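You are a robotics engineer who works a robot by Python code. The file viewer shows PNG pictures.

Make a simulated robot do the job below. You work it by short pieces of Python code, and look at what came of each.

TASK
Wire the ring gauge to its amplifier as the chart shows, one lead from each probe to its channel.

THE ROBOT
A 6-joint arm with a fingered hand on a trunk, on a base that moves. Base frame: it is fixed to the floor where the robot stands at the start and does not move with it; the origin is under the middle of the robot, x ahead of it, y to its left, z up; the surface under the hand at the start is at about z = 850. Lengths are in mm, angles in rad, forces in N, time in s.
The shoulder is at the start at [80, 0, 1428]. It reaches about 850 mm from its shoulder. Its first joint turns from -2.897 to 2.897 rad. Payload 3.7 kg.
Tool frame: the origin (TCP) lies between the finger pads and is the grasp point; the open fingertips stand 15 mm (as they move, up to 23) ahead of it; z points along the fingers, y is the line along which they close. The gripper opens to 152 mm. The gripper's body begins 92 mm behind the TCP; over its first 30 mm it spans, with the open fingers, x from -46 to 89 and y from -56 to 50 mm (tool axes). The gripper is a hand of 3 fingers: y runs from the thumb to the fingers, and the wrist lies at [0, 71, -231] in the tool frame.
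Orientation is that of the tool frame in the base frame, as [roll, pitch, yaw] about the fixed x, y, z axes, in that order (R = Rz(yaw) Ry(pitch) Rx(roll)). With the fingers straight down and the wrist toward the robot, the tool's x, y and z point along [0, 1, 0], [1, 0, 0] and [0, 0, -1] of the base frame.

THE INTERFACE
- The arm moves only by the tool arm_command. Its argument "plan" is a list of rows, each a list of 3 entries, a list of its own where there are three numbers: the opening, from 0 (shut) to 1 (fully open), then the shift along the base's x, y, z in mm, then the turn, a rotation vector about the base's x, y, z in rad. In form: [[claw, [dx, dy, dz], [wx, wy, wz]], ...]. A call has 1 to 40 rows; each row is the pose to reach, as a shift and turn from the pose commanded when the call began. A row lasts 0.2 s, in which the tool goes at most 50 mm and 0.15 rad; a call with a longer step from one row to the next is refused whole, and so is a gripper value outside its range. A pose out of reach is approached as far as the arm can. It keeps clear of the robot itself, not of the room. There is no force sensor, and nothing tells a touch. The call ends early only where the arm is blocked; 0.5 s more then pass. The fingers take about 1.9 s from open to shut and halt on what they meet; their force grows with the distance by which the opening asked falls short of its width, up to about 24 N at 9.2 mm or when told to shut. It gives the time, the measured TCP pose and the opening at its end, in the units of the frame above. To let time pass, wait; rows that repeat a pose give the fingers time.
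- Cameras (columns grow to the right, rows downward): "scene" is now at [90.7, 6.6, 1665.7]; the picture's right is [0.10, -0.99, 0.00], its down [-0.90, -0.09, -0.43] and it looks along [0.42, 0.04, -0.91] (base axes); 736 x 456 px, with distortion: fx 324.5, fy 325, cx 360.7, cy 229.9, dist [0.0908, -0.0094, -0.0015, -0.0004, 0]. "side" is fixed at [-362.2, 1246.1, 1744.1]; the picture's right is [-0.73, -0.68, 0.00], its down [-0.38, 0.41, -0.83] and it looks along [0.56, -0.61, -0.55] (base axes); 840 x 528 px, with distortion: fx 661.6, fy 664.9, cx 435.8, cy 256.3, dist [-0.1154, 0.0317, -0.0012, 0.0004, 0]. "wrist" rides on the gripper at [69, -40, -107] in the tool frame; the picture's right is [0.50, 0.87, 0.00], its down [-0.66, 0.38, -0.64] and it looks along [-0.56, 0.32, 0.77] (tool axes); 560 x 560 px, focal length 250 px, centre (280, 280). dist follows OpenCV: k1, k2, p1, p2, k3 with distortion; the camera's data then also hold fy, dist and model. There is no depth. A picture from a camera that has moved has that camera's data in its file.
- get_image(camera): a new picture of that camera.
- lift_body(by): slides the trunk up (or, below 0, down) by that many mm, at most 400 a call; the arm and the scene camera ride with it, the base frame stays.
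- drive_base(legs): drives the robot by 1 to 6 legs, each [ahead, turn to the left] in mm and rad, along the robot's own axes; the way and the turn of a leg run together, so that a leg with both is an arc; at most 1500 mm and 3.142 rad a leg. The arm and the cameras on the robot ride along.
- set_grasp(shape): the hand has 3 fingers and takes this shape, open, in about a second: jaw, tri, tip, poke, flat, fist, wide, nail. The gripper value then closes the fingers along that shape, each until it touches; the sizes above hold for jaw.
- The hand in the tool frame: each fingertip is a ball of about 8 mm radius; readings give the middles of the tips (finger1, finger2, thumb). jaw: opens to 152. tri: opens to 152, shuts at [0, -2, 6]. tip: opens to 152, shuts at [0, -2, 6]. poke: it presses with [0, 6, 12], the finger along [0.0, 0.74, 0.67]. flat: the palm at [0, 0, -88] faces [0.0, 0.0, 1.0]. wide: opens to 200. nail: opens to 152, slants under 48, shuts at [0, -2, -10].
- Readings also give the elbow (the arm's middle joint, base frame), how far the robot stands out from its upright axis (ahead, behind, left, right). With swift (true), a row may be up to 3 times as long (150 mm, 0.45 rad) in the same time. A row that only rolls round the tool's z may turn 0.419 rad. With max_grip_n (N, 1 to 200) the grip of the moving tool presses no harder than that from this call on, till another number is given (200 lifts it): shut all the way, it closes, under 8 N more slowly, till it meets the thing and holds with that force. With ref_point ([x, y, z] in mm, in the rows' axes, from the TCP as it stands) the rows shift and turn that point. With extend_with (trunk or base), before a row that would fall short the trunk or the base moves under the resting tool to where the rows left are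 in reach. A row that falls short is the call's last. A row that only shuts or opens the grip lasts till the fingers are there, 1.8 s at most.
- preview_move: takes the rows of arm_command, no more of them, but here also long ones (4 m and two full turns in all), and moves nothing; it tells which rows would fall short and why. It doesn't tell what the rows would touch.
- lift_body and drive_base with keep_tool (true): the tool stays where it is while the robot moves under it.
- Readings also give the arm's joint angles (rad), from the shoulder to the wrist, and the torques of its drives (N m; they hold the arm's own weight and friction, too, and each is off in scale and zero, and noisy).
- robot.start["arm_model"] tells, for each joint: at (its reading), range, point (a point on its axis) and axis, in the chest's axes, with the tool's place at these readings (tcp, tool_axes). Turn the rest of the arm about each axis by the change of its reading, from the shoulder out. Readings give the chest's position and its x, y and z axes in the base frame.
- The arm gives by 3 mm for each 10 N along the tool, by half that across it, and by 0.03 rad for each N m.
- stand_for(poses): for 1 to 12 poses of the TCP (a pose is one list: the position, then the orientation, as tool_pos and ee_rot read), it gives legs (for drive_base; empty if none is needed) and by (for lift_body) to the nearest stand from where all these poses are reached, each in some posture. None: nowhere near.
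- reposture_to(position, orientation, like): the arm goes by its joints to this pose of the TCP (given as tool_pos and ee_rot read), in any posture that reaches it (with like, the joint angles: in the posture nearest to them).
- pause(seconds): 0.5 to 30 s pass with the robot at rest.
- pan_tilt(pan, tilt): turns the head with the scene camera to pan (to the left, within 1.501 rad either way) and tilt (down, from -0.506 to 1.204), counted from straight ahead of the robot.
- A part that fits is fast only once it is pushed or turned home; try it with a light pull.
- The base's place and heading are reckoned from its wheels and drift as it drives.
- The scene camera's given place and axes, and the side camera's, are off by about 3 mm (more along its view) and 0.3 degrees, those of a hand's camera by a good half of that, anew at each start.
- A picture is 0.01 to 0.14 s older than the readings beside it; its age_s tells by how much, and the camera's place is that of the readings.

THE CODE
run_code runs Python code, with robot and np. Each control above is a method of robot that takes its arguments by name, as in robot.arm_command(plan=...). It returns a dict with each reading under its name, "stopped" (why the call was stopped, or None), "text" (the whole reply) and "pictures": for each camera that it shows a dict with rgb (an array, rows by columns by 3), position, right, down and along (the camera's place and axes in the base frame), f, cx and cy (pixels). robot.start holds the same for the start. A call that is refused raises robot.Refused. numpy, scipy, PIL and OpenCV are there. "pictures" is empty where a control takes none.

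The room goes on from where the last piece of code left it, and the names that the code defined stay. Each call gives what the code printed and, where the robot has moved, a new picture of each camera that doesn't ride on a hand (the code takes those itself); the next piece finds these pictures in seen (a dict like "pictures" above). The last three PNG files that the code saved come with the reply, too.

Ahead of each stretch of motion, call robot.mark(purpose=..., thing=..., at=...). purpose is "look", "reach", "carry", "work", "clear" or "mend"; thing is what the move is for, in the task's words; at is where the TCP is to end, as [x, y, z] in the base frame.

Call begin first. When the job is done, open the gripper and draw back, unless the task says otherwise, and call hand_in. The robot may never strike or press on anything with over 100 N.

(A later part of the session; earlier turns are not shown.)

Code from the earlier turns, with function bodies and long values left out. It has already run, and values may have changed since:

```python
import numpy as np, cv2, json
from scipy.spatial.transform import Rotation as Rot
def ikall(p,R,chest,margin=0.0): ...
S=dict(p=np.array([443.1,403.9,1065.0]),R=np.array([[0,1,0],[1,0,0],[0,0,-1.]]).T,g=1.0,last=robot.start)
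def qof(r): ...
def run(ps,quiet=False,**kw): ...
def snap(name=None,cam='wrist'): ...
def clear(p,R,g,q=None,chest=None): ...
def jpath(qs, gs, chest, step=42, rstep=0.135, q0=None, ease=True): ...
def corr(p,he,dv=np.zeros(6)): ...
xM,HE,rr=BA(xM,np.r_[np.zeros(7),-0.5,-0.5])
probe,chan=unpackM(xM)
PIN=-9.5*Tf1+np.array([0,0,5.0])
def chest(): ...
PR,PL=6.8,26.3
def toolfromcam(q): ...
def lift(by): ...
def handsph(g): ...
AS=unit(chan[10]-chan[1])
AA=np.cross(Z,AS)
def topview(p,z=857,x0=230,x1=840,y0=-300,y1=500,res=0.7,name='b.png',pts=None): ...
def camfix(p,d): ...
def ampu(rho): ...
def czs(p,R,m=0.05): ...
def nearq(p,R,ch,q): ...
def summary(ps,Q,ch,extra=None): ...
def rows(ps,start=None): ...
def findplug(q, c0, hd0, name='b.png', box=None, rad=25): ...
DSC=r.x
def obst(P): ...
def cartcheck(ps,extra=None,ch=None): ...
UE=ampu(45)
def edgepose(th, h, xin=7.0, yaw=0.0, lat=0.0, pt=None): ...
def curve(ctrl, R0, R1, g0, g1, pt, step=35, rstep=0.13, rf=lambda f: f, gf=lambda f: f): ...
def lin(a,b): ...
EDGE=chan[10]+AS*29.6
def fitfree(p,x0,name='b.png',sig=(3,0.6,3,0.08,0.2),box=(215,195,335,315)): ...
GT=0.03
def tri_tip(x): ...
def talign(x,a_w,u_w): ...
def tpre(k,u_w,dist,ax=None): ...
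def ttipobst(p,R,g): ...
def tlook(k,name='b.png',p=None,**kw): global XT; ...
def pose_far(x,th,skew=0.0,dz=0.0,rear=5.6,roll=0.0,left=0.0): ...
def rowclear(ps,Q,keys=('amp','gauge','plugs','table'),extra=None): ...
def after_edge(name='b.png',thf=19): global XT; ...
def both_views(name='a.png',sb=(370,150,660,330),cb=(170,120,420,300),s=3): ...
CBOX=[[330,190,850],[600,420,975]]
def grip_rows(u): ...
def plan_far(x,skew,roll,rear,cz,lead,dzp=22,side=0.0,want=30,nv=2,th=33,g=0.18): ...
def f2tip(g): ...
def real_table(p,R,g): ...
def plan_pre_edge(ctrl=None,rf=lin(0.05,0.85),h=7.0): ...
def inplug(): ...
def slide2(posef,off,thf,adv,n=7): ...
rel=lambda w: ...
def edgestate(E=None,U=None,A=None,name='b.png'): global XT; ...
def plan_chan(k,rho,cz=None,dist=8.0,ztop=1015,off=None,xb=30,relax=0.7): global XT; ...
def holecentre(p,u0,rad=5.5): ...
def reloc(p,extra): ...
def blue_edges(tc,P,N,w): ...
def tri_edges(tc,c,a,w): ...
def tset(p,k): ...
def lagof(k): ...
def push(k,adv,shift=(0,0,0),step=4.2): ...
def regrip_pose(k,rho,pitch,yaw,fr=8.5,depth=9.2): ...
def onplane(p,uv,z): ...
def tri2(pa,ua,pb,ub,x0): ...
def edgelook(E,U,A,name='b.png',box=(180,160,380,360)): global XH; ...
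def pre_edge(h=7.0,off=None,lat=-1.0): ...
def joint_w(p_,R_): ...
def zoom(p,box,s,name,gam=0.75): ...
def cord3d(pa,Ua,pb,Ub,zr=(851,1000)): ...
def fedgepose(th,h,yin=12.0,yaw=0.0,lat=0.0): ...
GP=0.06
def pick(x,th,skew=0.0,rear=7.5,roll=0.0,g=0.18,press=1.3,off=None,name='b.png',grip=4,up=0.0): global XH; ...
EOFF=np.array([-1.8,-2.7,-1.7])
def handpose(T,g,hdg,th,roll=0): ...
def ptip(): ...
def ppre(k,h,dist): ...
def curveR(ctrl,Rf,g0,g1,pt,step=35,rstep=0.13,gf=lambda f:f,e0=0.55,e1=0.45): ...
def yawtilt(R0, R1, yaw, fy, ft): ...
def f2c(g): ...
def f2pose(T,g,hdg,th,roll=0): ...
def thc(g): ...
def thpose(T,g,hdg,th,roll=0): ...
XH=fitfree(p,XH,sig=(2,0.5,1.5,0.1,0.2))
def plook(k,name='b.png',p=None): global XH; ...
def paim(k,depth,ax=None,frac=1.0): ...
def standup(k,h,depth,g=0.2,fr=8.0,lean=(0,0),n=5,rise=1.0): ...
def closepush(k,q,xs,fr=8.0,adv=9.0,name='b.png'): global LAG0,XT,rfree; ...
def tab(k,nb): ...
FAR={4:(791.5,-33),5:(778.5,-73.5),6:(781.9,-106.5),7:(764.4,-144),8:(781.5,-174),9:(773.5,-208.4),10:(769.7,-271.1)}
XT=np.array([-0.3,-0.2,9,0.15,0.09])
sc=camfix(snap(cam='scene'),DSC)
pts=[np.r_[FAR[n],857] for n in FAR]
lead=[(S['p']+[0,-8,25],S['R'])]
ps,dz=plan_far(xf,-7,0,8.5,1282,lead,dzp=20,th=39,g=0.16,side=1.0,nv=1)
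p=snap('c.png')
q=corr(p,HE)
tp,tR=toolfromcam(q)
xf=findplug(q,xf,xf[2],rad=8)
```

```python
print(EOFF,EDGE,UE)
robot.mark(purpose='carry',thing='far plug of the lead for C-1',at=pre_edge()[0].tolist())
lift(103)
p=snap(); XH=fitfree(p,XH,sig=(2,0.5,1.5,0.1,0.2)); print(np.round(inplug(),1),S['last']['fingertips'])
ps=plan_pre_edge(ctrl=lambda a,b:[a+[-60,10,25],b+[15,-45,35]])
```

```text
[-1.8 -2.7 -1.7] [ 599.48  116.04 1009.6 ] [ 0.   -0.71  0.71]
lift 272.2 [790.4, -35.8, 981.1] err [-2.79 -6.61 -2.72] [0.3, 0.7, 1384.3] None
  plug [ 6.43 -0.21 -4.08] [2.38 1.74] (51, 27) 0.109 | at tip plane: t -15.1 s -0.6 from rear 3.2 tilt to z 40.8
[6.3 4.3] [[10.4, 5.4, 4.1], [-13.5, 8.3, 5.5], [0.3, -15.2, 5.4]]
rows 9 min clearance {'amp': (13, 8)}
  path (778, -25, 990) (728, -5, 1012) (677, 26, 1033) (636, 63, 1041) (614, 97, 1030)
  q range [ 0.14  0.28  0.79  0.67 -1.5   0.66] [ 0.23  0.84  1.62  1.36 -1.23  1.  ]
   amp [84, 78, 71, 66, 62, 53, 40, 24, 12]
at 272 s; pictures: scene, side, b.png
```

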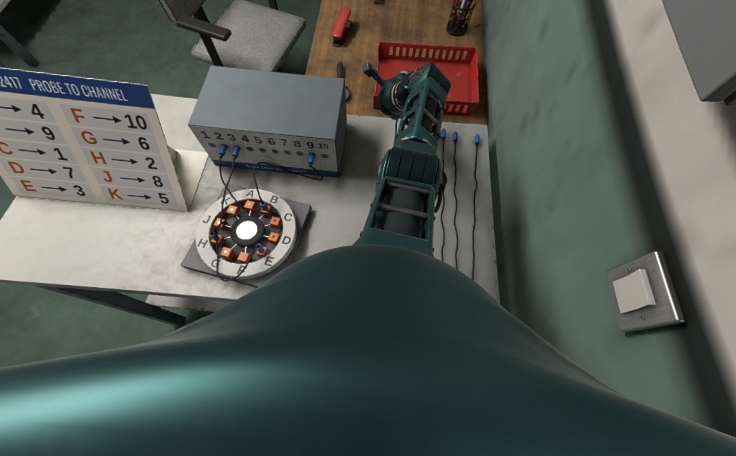

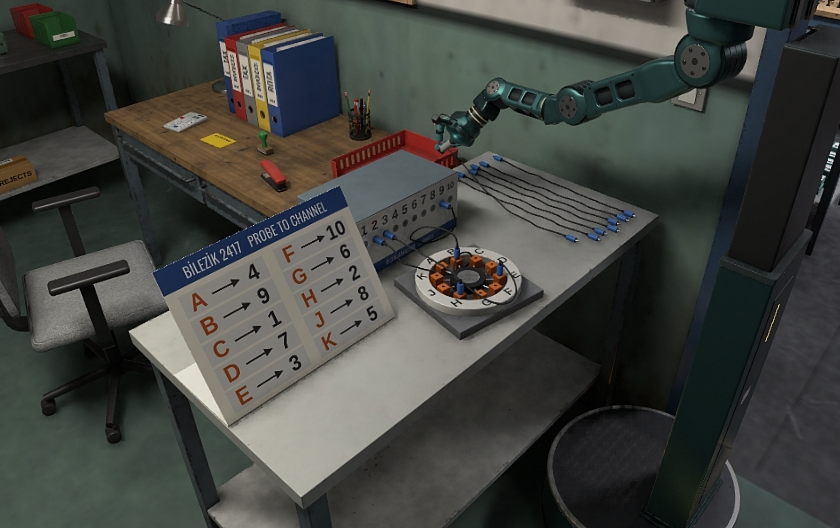

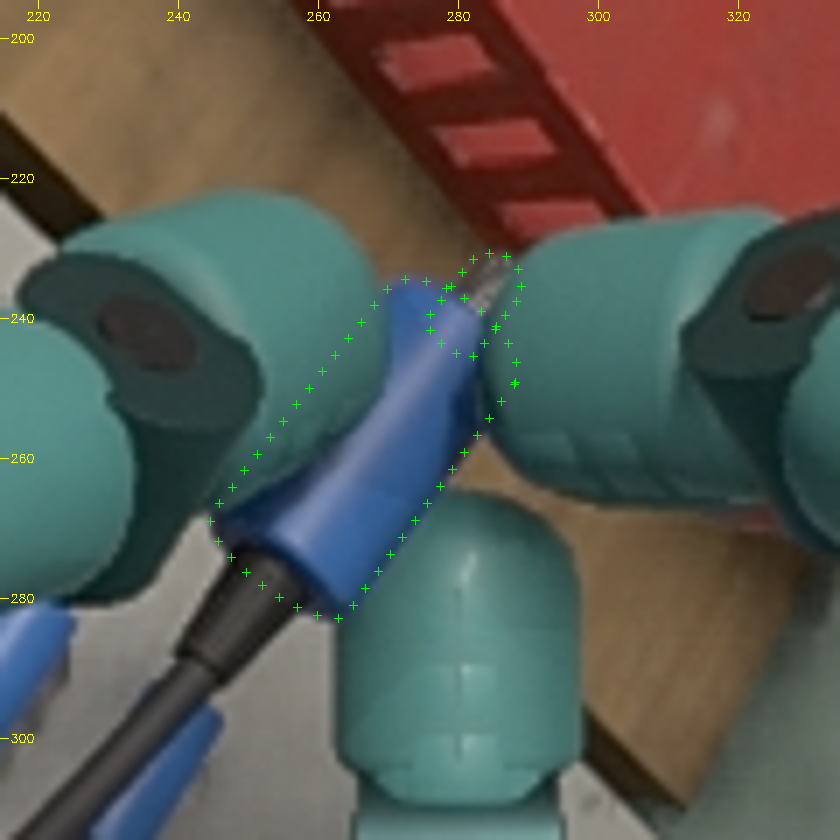

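```python
XH=np.array([5.9,0.2,-3.3,np.radians(1.8),0.0])
pe,Re=pre_edge(); pin0=S['p']+S['R']@PIN; pin1=pe+Re@PIN
ps=curve([pin0,pin0+[-60,10,25],pin1+[15,-45,35],pin1],S['R'],Re,GP,GP,PIN,step=32,rf=lin(0.05,0.85))
r=run(ps); off=edgelook(EDGE,UE,AA)
```

```text
t 274.9 tcp [ 608.8   90.7 1028. ] err [-5.33 -7.76 -2.08] rot mrad [ 0.68 -0.68  4.25] gap 15.4 q [ 0.19  0.25  1.64  1.37 -1.39  0.95] chest 1384.4 stopped None
  plug [ 5.76  0.4  -2.99] [5.35 6.33] (41, 35) 0.128 | at tip plane: t -14.6 s -0.4 from rear 4.1 tilt to z 45.6
[[9.4, 5.4, 3.6], [-13.2, 7.5, 5.8], [-0.2, -14.2, 4.5]] [5.4 3.6]
plug centre rel edge: along 13.1 up 17.6 lat -4.2 axis up 6.3 lat 3.7 tcp-cmd [-5.21 -7.57 -1.69] reading-cmd [-5.33 -7.76 -2.08]
at 275 s; pictures: scene, side, b.png, a.png
```

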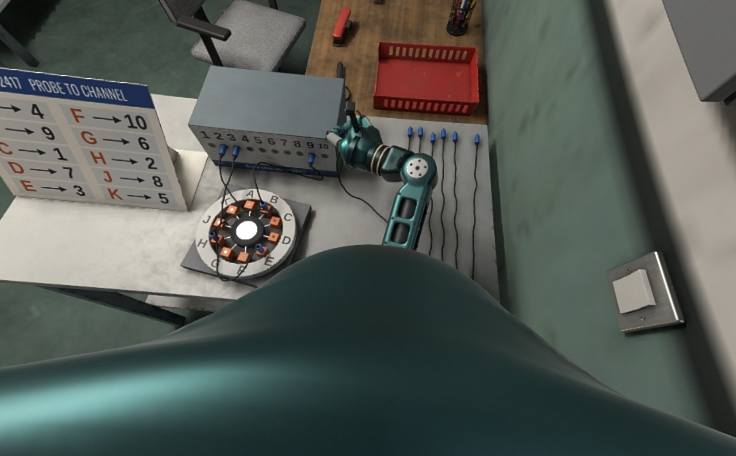

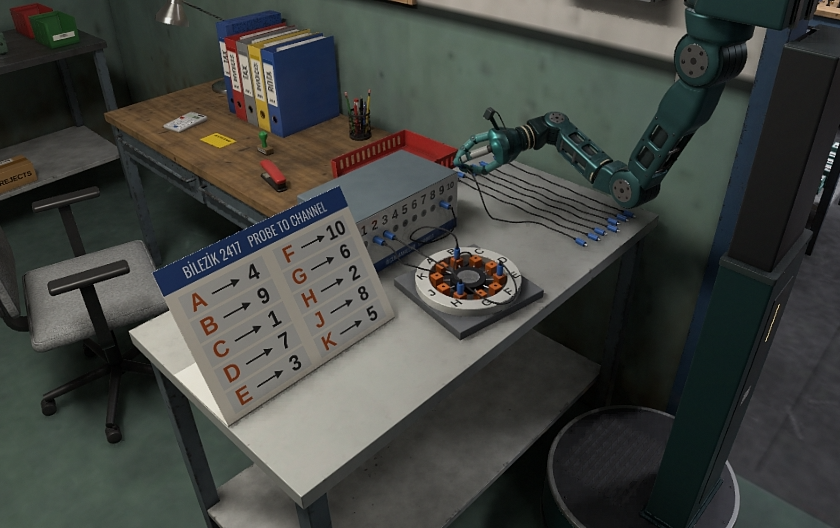

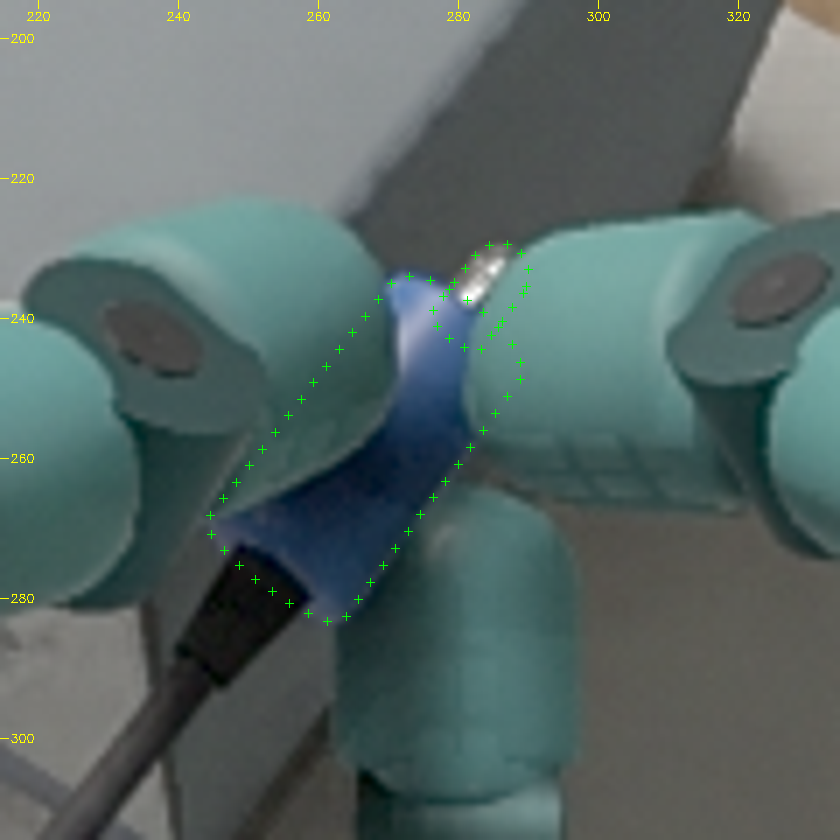

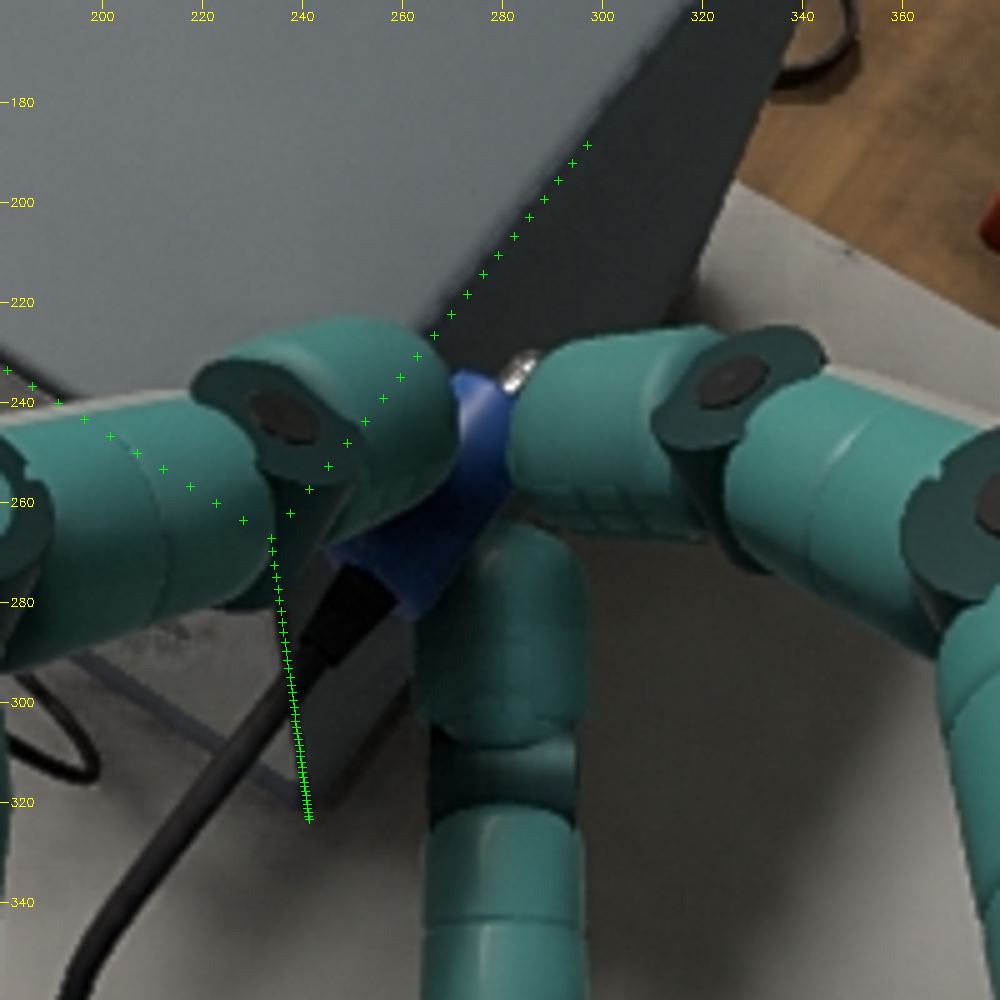

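```python
def seat(off,adv=0.5,thf=17,n=7,lat=-1.0,xe=3.0):
    al,up=inplug(); rear=PL/2-al
    ps=slide2(lambda th,h,ad,yw: edgepose(th,h,xin=rear+xe+ad,yaw=yw,lat=lat),off,thf,adv,n)
    print('  amp',[round(clear(p+off,R,0.1)['amp']) for p,R,g in ps],ps[-1][0]+off)
    robot.mark(purpose='work',thing='seat plug in the fingers on the amplifier edge',at=(ps[-1][0]+off).tolist())
    run(ps[:2]); run(ps[2:],max_grip_n=2.5); after_edge(thf=thf); edgestate()
XH[4]=np.radians(4.5); XH[3]=np.radians(3.5)
seat(off)
```

```text
amp [8, 6, 5, 3, 1, 0, -2] [ 608.62  109.19 1015.11]
t 275.9 tcp [ 612.3  101.7 1025.7] err [-5.42 -7.04  1.13] rot mrad [-1.21  5.44  1.15] gap 15.6 q [ 0.16  0.27  1.62  1.34 -1.37  1.  ] chest 1385.8 stopped None
t 277.5 tcp [ 609.3  109.4 1015.9] err [-4.52 -7.37 -0.9 ] rot mrad [-1.01  5.4  -2.91] gap 15.8 q [ 0.    0.06  1.66  1.45 -0.87  0.55] chest 1385.8 stopped None
[[11.7, 6.4, 5.1], [-13.8, 6.9, 4.6], [0.5, -13.6, 5.3]]
  tripod centre [0.05 0.04] (tips [-1.19  0.51] ) from rear 10.8 tilt to f1 17.1 side 3.1 tip [ 6.96  2.5  28.36] [53, 29, 22] mad 0.15 score 89 rim res 0.10
  tripod centre [0.06 0.04] (tips [-1.19  0.51] ) from rear 10.8 tilt to f1 17.2 side 3.1 tip [ 6.99  2.51 28.33] [53, 30, 24] mad 0.15 score 90 rim res 0.11
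  plug [17.3  7.7 -0. ] tips [[19.0, 20.4, 0.1], [11.7, -0.3, -12.9], [13.7, 1.5, 12.0]] tcp-cmd [-4.18 -7.13 -0.71] [[11.7, 6.4, 5.1], [-13.8, 6.9, 4.6], [0.5, -13.6, 5.3]]
at 278 s; pictures: scene, side, b.png
```

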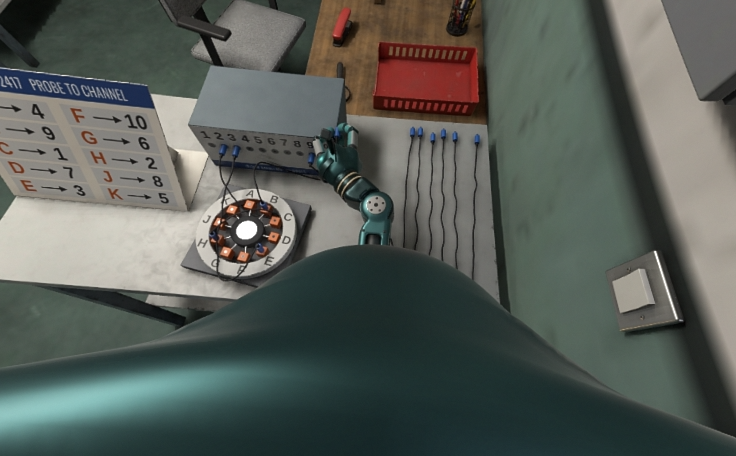

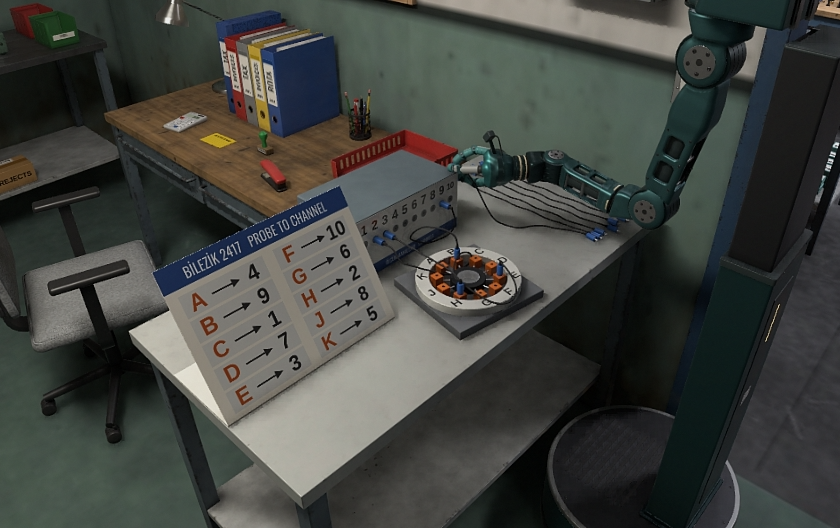

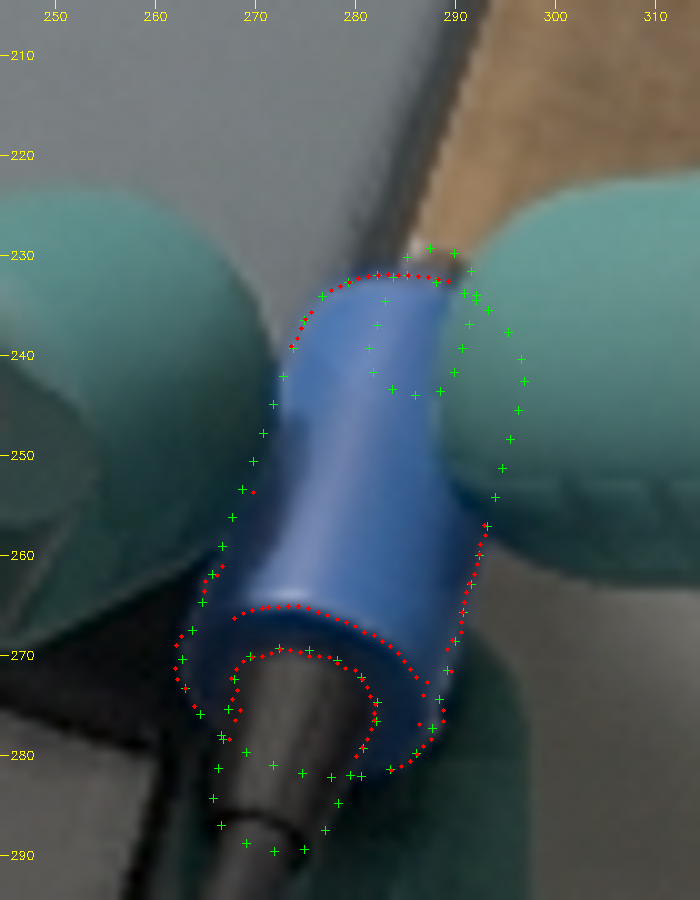

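```python
XT0=XT.copy(); off=np.array([-4.5,-7.2,-1.3])
def chantab(k,rhos,relax=0.7):
    global XT
    Xs=XT.copy(); XT=XT*[0.4,0.4,1,relax,relax]
    for rho in rhos:
        pk,Rk=tpre(k,ampu(rho),8); pe,Re=tpre(k,ampu(rho),-9.8)
        print(rho,[np.round(q,2) for q in ikall(pk,Rk,chest())][:2],czs(pe,Re,0.03),{a:round(b) for a,b in clear(pe,Re,0.07).items() if b<40},{a:round(b) for a,b in clear(pe,Re,0.16).items() if a=='plugs'})
    XT=Xs
chantab(1,(5,12,18,25,35,45))
```

```text
5 [array([-0.96,  0.55,  0.81, -0.8 , -0.36,  2.26]), array([-0.96,  0.55,  0.81,  2.34,  0.36, -0.88])] (1000, 1410) {'amp': 1, 'gauge': 34, 'chart': 1, 'plugs': 1} {'plugs': 1}
12 [array([-0.95,  0.53,  0.82, -0.95, -0.26,  2.48]), array([-0.95,  0.53,  0.82,  2.19,  0.26, -0.66])] (1000, 1410) {'amp': 1, 'gauge': 31, 'chart': 0, 'plugs': 4} {'plugs': 4}
18 [array([-0.94,  0.51,  0.82, -1.24, -0.19,  2.84]), array([-0.94,  0.51,  0.82,  1.9 ,  0.19, -0.3 ])] (1000, 1410) {'amp': 1, 'gauge': 29, 'chart': 0, 'plugs': 6} {'plugs': 6}
25 [array([-0.93,  0.5 ,  0.79, -1.91, -0.16, -2.69]), array([-0.93,  0.5 ,  0.79,  1.23,  0.16,  0.45])] (1000, 1400) {'amp': 1, 'gauge': 26, 'chart': 0, 'plugs': 9} {'plugs': 9}
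35 [array([-0.92,  0.51,  0.73, -2.66, -0.28, -1.83]), array([-0.92,  0.51,  0.73,  0.49,  0.28,  1.31])] (1000, 1400) {'amp': 1, 'gauge': 22, 'chart': 2, 'plugs': 9} {'plugs': 9}
45 [array([-0.91,  0.54,  0.6 ,  0.25,  0.48,  1.66])] (1000, 1380) {'amp': 1, 'gauge': 19, 'chart': 5, 'plugs': 6} {'plugs': 5}
at 278 s; pictures: none, as the robot has not moved
```

```python
XT=XT0*[0.4,0.4,1,0.7,0.7]
for rho in (8,14,20,35,42):
  for yaw,pitch in ((0,0),(4,0),(4,3),(4,-3)):
    ax=(Rot.from_euler('z',yaw,degrees=True)*Rot.from_rotvec(-AS*np.radians(pitch))).apply(AA)
    pk,Rk=tpre(1,ampu(rho),8,ax); pe,Re=tpre(1,ampu(rho),-9.8,ax)
    Hs=handsph(0.07); P=Hs[:,:3]@Re.T+pe; d=obst(P)['chart']-Hs[:,3]; i=d.argmin()
    print(rho,yaw,pitch,ax.round(2),[np.round(q[3:],2) for q in ikall(pk,Rk,chest())][:2],[np.round(q[3:],2) for q in ikall(pe,Re,chest())][:1],{a:round(b) for a,b in clear(pe,Re,0.07).items() if b<20},i,P[i].round())
XT=XT0.copy()
sd,sc=both_views('a.png',sb=(300,160,480,340),cb=(120,100,300,280),s=5)
```

```text
8 0 0 [1. 0. 0.] [array([-0.85, -0.32,  2.34]), array([ 2.29,  0.32, -0.8 ])] [array([-0.92, -0.26,  2.4 ])] {'amp': 1, 'chart': 0, 'plugs': 2} 15 [535. 479. 937.]
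8 4 0 [1.   0.07 0.  ] [array([-0.53, -0.29,  1.98]), array([ 2.61,  0.29, -1.16])] [array([-0.52, -0.23,  1.97])] {'amp': 1, 'chart': 5, 'plugs': 0} 15 [532. 474. 937.]
8 4 3 [ 1.    0.07 -0.05] [array([-0.34, -0.36,  1.83]), array([ 2.8 ,  0.36, -1.31])] [array([-0.31, -0.31,  1.79])] {'amp': 0, 'chart': 5, 'plugs': -1} 15 [532. 474. 940.]
8 4 -3 [1.   0.07 0.05] [array([-0.85, -0.22,  2.28]), array([ 2.29,  0.22, -0.87])] [array([-0.94, -0.17,  2.37])] {'amp': 1, 'chart': 5, 'plugs': 1} 15 [533. 474. 933.]
14 0 0 [1. 0. 0.] [array([-1.02, -0.24,  2.58]), array([ 2.12,  0.24, -0.56])] [array([-1.16, -0.19,  2.71])] {'amp': 1, 'chart': 0, 'plugs': 4} 15 [535. 479. 941.]
14 4 0 [1.   0.07 0.  ] [array([-0.58, -0.19,  2.11]), array([ 2.56,  0.19, -1.03])] [array([-0.59, -0.14,  2.11])] {'amp': 1, 'chart': 4, 'plugs': 2} 15 [532. 475. 941.]
14 4 3 [ 1.    0.07 -0.05] [array([-0.32, -0.27,  1.88]), array([ 2.82,  0.27, -1.26])] [array([-0.27, -0.22,  1.82])] {'amp': 0, 'chart': 4, 'plugs': 2} 15 [532. 475. 945.]
14 4 -3 [1.   0.07 0.05] [array([-1.14, -0.14,  2.63]), array([ 2.  ,  0.14, -0.51])] [array([-1.45, -0.1 ,  2.94])] {'amp': 1, 'chart': 4, 'plugs': 3} 15 [532. 475. 938.]
20 0 0 [1. 0. 0.] [array([ 1.74,  0.18, -0.12])] [array([-1.7 , -0.15, -2.96])] {'amp': 1, 'chart': 0, 'plugs': 7} 15 [535. 479. 946.]
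20 4 0 [1.   0.07 0.  ] [array([-0.84, -0.1 ,  2.44]), array([ 2.3,  0.1, -0.7])] [array([-1.14, -0.05,  2.73])] {'amp': 0, 'chart': 4, 'plugs': 5} 15 [532. 475. 946.]
20 4 3 [ 1.    0.07 -0.05] [array([-0.34, -0.17,  1.96]), array([ 2.81,  0.17, -1.18])] [array([-0.24, -0.12,  1.86])] {'amp': 0, 'chart': 4, 'plugs': 4} 15 [532. 475. 950.]
20 4 -3 [1.   0.07 0.05] [array([-1.99, -0.1 , -2.73]), array([1.15, 0.1 , 0.41])] [array([-2.54, -0.11, -2.19])] {'amp': 1, 'chart': 4, 'plugs': 6} 15 [532. 475. 943.]
35 0 0 [1. 0. 0.] [array([-2.66, -0.28, -1.83]), array([0.49, 0.28, 1.31])] [array([-2.83, -0.32, -1.66])] {'amp': 1, 'chart': 2, 'plugs': 9} 15 [535. 477. 958.]
35 4 0 [1.   0.07 0.  ] [array([0.1 , 0.21, 1.68])] [array([-0.04,  0.26,  1.8 ])] {'amp': 0, 'chart': 6, 'plugs': 8} 15 [532. 473. 958.]
35 4 3 [ 1.    0.07 -0.05] [array([0.11, 0.1 , 1.7 ])] [array([-0.12,  0.15,  1.92])] {'amp': -1, 'chart': 6, 'plugs': 9} 15 [533. 473. 961.]
35 4 -3 [1.   0.07 0.05] [array([0.08, 0.32, 1.66])] [array([-0.01,  0.39,  1.74])] {'amp': 1, 'gauge': 15, 'chart': 6, 'plugs': 8} 15 [532. 473. 954.]
42 0 0 [1. 0. 0.] [array([-2.84, -0.41, -1.56]), array([0.3 , 0.41, 1.58])] [array([0.18, 0.49, 1.69])] {'amp': 1, 'gauge': 20, 'chart': 4, 'plugs': 7} 15 [535. 475. 963.]
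42 4 0 [1.   0.07 0.  ] [array([0.02, 0.35, 1.83])] [array([-0.05,  0.42,  1.9 ])] {'amp': 0, 'gauge': 19, 'chart': 8, 'plugs': 7} 15 [532. 471. 963.]
42 4 3 [ 1.    0.07 -0.05] [array([0.02, 0.24, 1.88])] [array([-0.09,  0.3 ,  1.97])] {'amp': -1, 'chart': 8, 'plugs': 7} 15 [534. 471. 966.]
42 4 -3 [1.   0.07 0.05] [array([0.02, 0.48, 1.8 ])] [array([-0.04,  0.59,  1.85])] {'amp': 1, 'gauge': 12, 'chart': 8, 'plugs': 6} 15 [532. 471. 960.]
at 278 s; pictures: a.png
```

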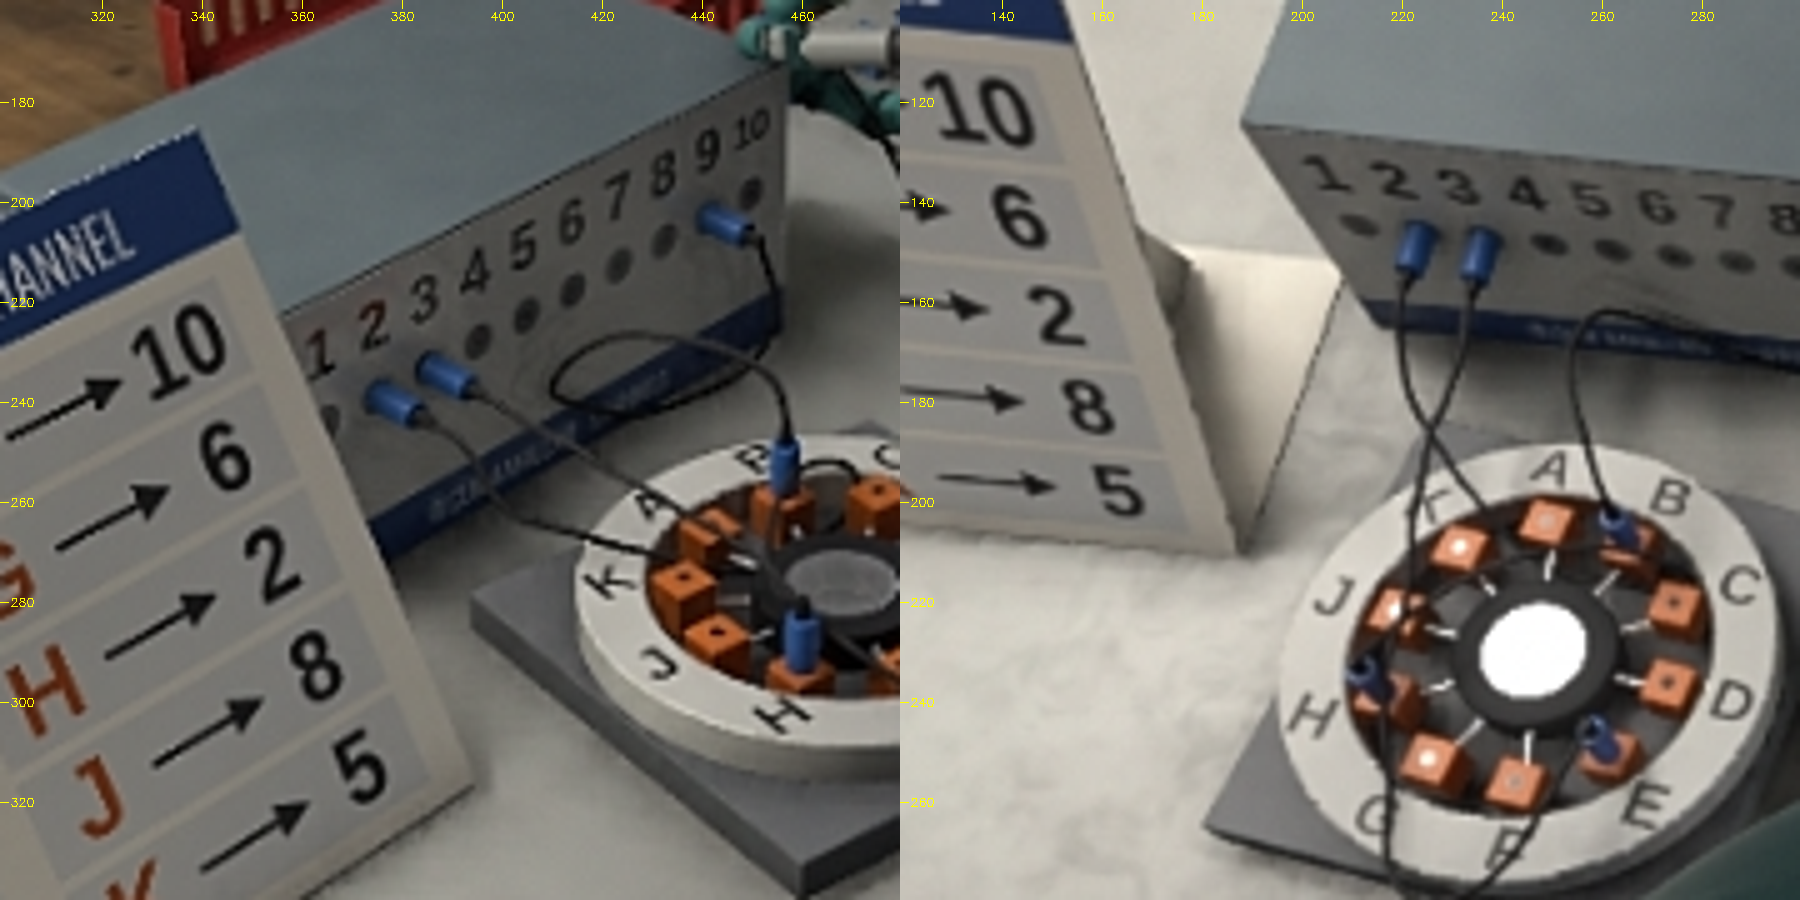

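```python
def chax(yaw,pitch): return (Rot.from_euler('z',yaw,degrees=True)*Rot.from_rotvec(-AS*np.radians(pitch))).apply(AA)
def plan_chan2(k,rho,off,ax=None,dist=9.0,ztop=1015,xb=30,relax=0.7,rf=lin(0.12,0.8),step=42,last=(-10,0,12)):
    global XT
    g=grip_rows(UE); XT=XT*[0.4,0.4,1,relax,relax]
    pk,Rk=tpre(k,ampu(rho),dist,ax); pk=pk-off
    tt=tri_tip(XT)[0]; p0,R0=g[-1][0]-AA*3,S['R']; g[-1]=(p0,R0,GT); t0=p0+R0@tt; t1=pk+Rk@tt
    x_=chan[k][0]-xb-off[0]
    ctrl=[t0,np.array([x_-25,t0[1]+5,ztop+15]),np.array([x_-15,t0[1]+0.3*(t1[1]-t0[1]),ztop]),np.array([x_,t1[1]-10,max(ztop,t1[2])+10]),t1+last,t1]
    ps=g+curve(ctrl,R0,Rk,GT,GT,tt,step=step,rf=rf)
    pt=[(p+off,R,g_) for p,R,g_ in ps]
    Q=cartcheck(pt,ttipobst); rowclear(pt,Q,('amp','tip','plugs','chart','gauge'),ttipobst); print('  ',np.round(Q[:,3],2),np.round(Q[:,4],2))
    return ps
XT=XT0.copy(); AX1=chax(3,2.5)
ps=plan_chan2(1,14,off,AX1,last=(-10,-4,12))
print(robot.preview_move(plan=rows(ps))['text'])
```

```text
rows 15 min clearance {'table': (63, 14), 'amp': (-2, 0), 'gauge': (28, 14), 'chart': (4, 14), 'plugs': (2, 13), 'tip': (7, 0)}
  path (609, 109, 1015) (609, 108, 1016) (585, 108, 1021) (541, 168, 1022) (534, 244, 1017) (537, 321, 1006) (546, 394, 983) (561, 431, 947)
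  q range [-0.92 -0.12  0.95 -0.46 -0.89  0.53] [ 0.02  0.47  1.91  1.47 -0.26  2.02]
   amp [-1, -1, -1, 2, 6, 31, 43, 47, 48, 46, 42, 38, 33, 25, 18]
   tip [6, 7, 7, 12, 11, 18, 30, 34, 35, 34, 32, 28, 23, 15, 8]
   plugs [73, 73, 73, 78, 77, 64, 54, 56, 72, 52, 44, 35, 21, 2, 6]
   chart [99, 99, 99, 99, 99, 99, 99, 99, 99, 99, 99, 85, 47, 12, 4]
   gauge [99, 99, 99, 99, 99, 99, 99, 91, 79, 75, 70, 63, 53, 35, 27]
   [ 1.47  1.46  1.46  1.45  1.44  1.36  1.17  0.95  0.7   0.44  0.21  0.01 -0.17 -0.35 -0.46] [-0.87 -0.87 -0.88 -0.89 -0.88 -0.8  -0.68 -0.58 -0.51 -0.47 -0.46 -0.45 -0.43 -0.35 -0.26]
every row is in reach
fingertips at the last pose, as now bent (base frame): [[571.0, 431.0, 958.0], [566.0, 424.0, 936.0], [565.0, 447.0, 942.0]]
at 278 s; pictures: scene, side
```

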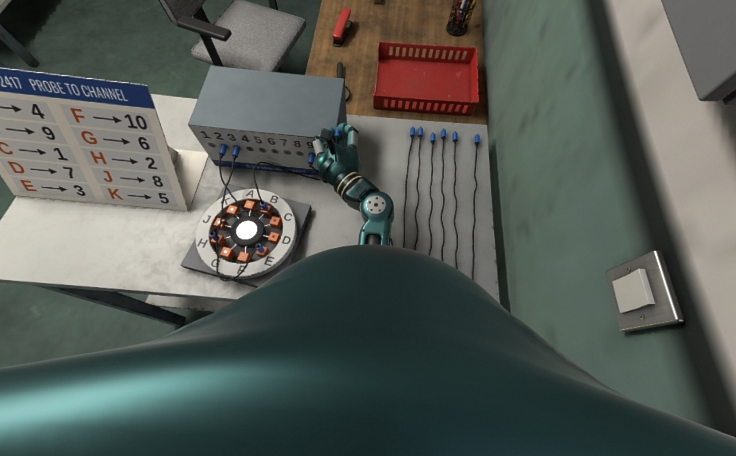

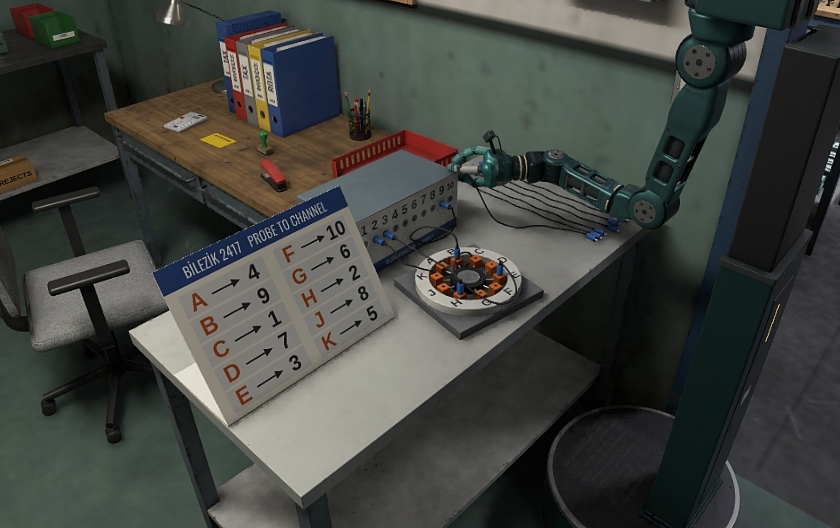

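```python
XT=XT0*[0.4,0.4,1,0.7,0.7]; AX1=chax(3.5,1); ch=chest()
g4=grip_rows(UE); pl,Rl=g4[-1][0]-AA*3,S['R']; g4[-1]=(pl,Rl,GT)
pk,Rk=tpre(1,ampu(40),10,AX1); tt=tri_tip(XT)[0]; t1=pk+Rk@tt
q0=nearq(pl,Rl,ch,qof(S['last']))
qe=[q for q in ikall(pk-off,Rk,ch) if abs(q[3])<1][0]; print(q0,qe)
def qat(t,R,near): return nearq(t-R@tt-off,R,ch,np.array(near))
qa=qat(np.array([578,112,1022.]),Rl,q0)
for tb,rho,yw,pt in [((566,220,1018),22,8,8),((566,220,1018),15,8,8),((568,330,1012),30,5,5),((568,330,1012),26,5,5),((574,425,998),40,3.5,1),((574,425,998),38,3.5,4)]:
    Rb=talign(XT,chax(yw,pt),ampu(rho)); print(tb,rho,[np.round(q,2) for q in ikall(np.array(tb)-Rb@tt-off,Rb,ch)])
```

```text
[-0.    0.06  1.67  1.45 -0.87  0.56] [-0.88  0.49  0.74  0.1   0.3   1.75]
(566, 220, 1018) 22 [array([-0.41, -0.  ,  1.97,  0.64, -0.9 ,  1.08]), array([-0.41, -0.  ,  1.97, -2.5 ,  0.9 , -2.06])]
(566, 220, 1018) 15 [array([-0.43,  0.01,  1.98,  0.53, -0.98,  1.08])]
(568, 330, 1012) 30 [array([-0.73,  0.14,  1.68,  0.33, -0.49,  1.45]), array([-0.73,  0.14,  1.68, -2.82,  0.49, -1.69])]
(568, 330, 1012) 26 [array([-0.74,  0.15,  1.69,  0.26, -0.55,  1.46])]
(574, 425, 998) 40 [array([-0.9 ,  0.36,  1.19,  1.88,  0.05, -0.03])]
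(574, 425, 998) 38 [array([-0.9 ,  0.36,  1.25, -0.29, -0.14,  2.15]), array([-0.9 ,  0.36,  1.25,  2.85,  0.14, -0.99])]
at 278 s; pictures: none, as the robot has not moved
```

```python
qb=qat(np.array([563,210,1020.]),talign(XT,chax(6,5),ampu(22)),qa)
qc=qat(np.array([568,335,1012.]),talign(XT,chax(5,5),ampu(30)),qb)
qd=qat(np.array([577,428,992.]),talign(XT,chax(4.5,2.5),ampu(39)),qe); sm=qd[3]+qd[5]; sm=(sm-1.85+np.pi)%(2*np.pi)-np.pi+1.85; print(qd)
qd[4]=qd[4]*np.cos(qd[3]-0.1); qd[3]=0.1; qd[5]=sm-0.1; print(qd)
g_=S['g']; S['g']=GT
pj,Q=jpath([qa,qb,qc,qd,qe],[GT]*5,ch,q0=q0,step=40); S['g']=g_
pj[-1]=(pk-off,Rk,GT); ps=g4+pj
pt=[(p+off,R,g_) for p,R,g_ in pj]; summary(pt,Q,ch,ttipobst); rowclear(pt,Q,('amp','tip','plugs','chart','gauge'),ttipobst); print(Q[:,3].round(2),Q[:,4].round(2))
print(robot.preview_move(plan=rows(ps))['text'])
```

```text
[-0.89  0.37  1.18 -0.31 -0.05  2.16]
[-0.89  0.37  1.18  0.1  -0.04  1.75]
rows 15 min clearance {'table': (48, 14), 'amp': (7, 0), 'gauge': (16, 14), 'chart': (8, 13), 'plugs': (7, 14), 'tip': (10, 14)}
  path (585, 105, 1019) (545, 133, 1029) (539, 177, 1022) (534, 243, 1022) (538, 320, 1016) (541, 397, 1007) (554, 435, 980) (560, 430, 945)
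  q range [-0.89 -0.11  0.74  0.1  -0.86  0.57] [-0.01  0.49  1.97  1.44  0.3   1.75]
   amp [6, 39, 41, 43, 45, 50, 49, 46, 43, 40, 38, 35, 25, 20, 19]
   tip [11, 25, 30, 30, 32, 37, 36, 34, 32, 29, 29, 26, 15, 10, 9]
   plugs [78, 81, 72, 60, 54, 60, 74, 63, 53, 47, 39, 32, 21, 13, 7]
   chart [99, 99, 99, 99, 99, 99, 99, 99, 99, 93, 58, 29, 14, 8, 8]
   gauge [99, 99, 99, 99, 99, 99, 92, 85, 81, 76, 68, 57, 46, 27, 15]
[1.44 1.41 1.22 1.03 0.83 0.64 0.5  0.41 0.33 0.24 0.16 0.1  0.1  0.1  0.1 ] [-0.86 -0.85 -0.84 -0.84 -0.83 -0.81 -0.74 -0.63 -0.52 -0.38 -0.24 -0.07  0.09  0.23  0.3 ]
every row is in reach
fingertips at the last pose, as now bent (base frame): [[570.0, 425.0, 955.0], [565.0, 428.0, 932.0], [564.0, 447.0, 947.0]]
at 278 s; pictures: scene, side
```

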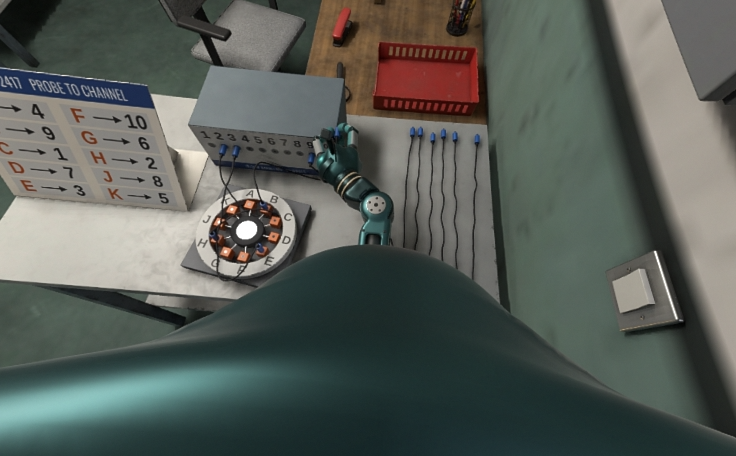

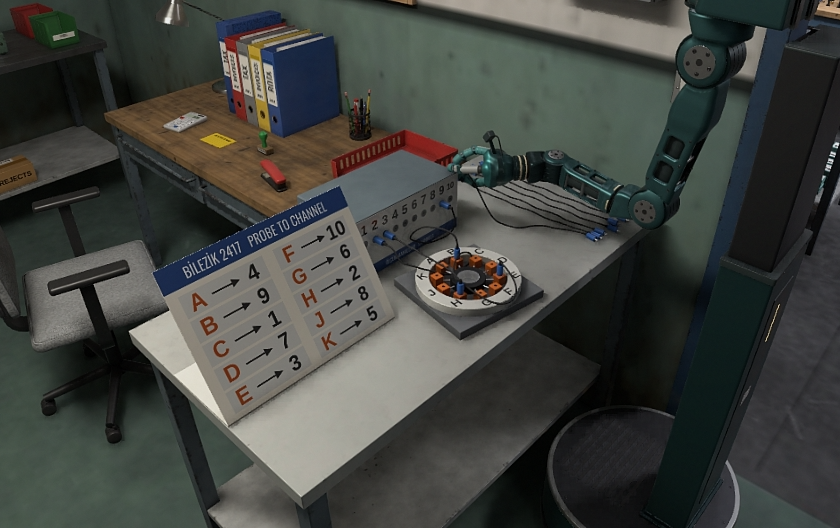

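```python
S['p']=S['p']+off; off=np.zeros(3)
g4=grip_rows(UE); pl,Rl=g4[-1][0]-AA*3,S['R']; g4[-1]=(pl,Rl,GT); q0=nearq(pl,Rl,ch,qof(S['last']))
qe=[q for q in ikall(pk,Rk,ch) if abs(q[3])<1][0]
qa=qat(np.array([576,108,1022.]),Rl,q0); qb=qat(np.array([561,205,1020.]),talign(XT,chax(6,5),ampu(22)),qa); qc=qat(np.array([566,330,1012.]),talign(XT,chax(5,5),ampu(31)),qb)
qd=qat(np.array([578,429,985.]),talign(XT,chax(4,0),ampu(41)),qe); print(qc,qd,qe)
g_=S['g']; S['g']=GT
pj,Q=jpath([qa,qb,qc,qd],[GT]*4,ch,q0=q0,step=42); S['g']=g_
ps=g4+pj; summary(pj,Q,ch,ttipobst); print(Q[:,3].round(2),Q[:,4].round(2))
if abs(qd[3])<0.7:
    robot.mark(purpose='carry',thing='plug of lead C-1 to channel 1',at=pk.tolist())
    r=run(ps,max_grip_n=18); d,aw=tlook(1,multi=True); snap('c.png')
```

```text
[-0.72  0.11  1.71  0.35 -0.47  1.44] [-0.89  0.35  1.11  0.31  0.09  1.53] [-0.88  0.45  0.8   0.1   0.27  1.75]
rows 13 min clearance {'amp': (7, 0), 'gauge': (46, 12), 'chart': (25, 12), 'plugs': (22, 12), 'tip': (12, 0)}
  path (584, 105, 1019) (544, 126, 1031) (537, 173, 1023) (533, 243, 1019) (536, 324, 1015) (538, 403, 1005) (548, 426, 985)
  q range [-0.89 -0.13  1.11  0.31 -0.9   0.56] [0.02 0.35 2.   1.45 0.09 1.53]
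[1.45 1.43 1.24 1.04 0.85 0.66 0.5  0.41 0.35 0.33 0.32 0.31 0.31] [-0.89 -0.9  -0.89 -0.87 -0.86 -0.83 -0.73 -0.61 -0.48 -0.33 -0.16  0.02  0.09]
t 281.6 tcp [549.7 429.7 985.8] err [ 0.97  3.27 -0.17] rot mrad [-1.4   0.78 -0.09] gap 14.3 q [-0.9   0.36  1.1   0.33  0.09  1.51] chest 1385.8 stopped None
  loc [7] dv [-0.21 -0.05 -0.16  0.08  0.17 -0.16] maxres 0.01
  tripod centre [-0.52 -0.04] (tips [-0.32  0.49] ) from rear 10.8 tilt to f1 12.2 side 2.6 tip [ 4.54  1.59 28.95] [40, 40, 24] mad 0.12 score 86 rim res 0.05
  tip-hole lateral [ 0.   -0.83 39.53] depth -21.85 tilt 4.3 deg [1.   0.08 0.  ] | tcp-cmd [-0.49  3.5  -0.67]
at 286 s; pictures: scene, side, b.png, c.png
```

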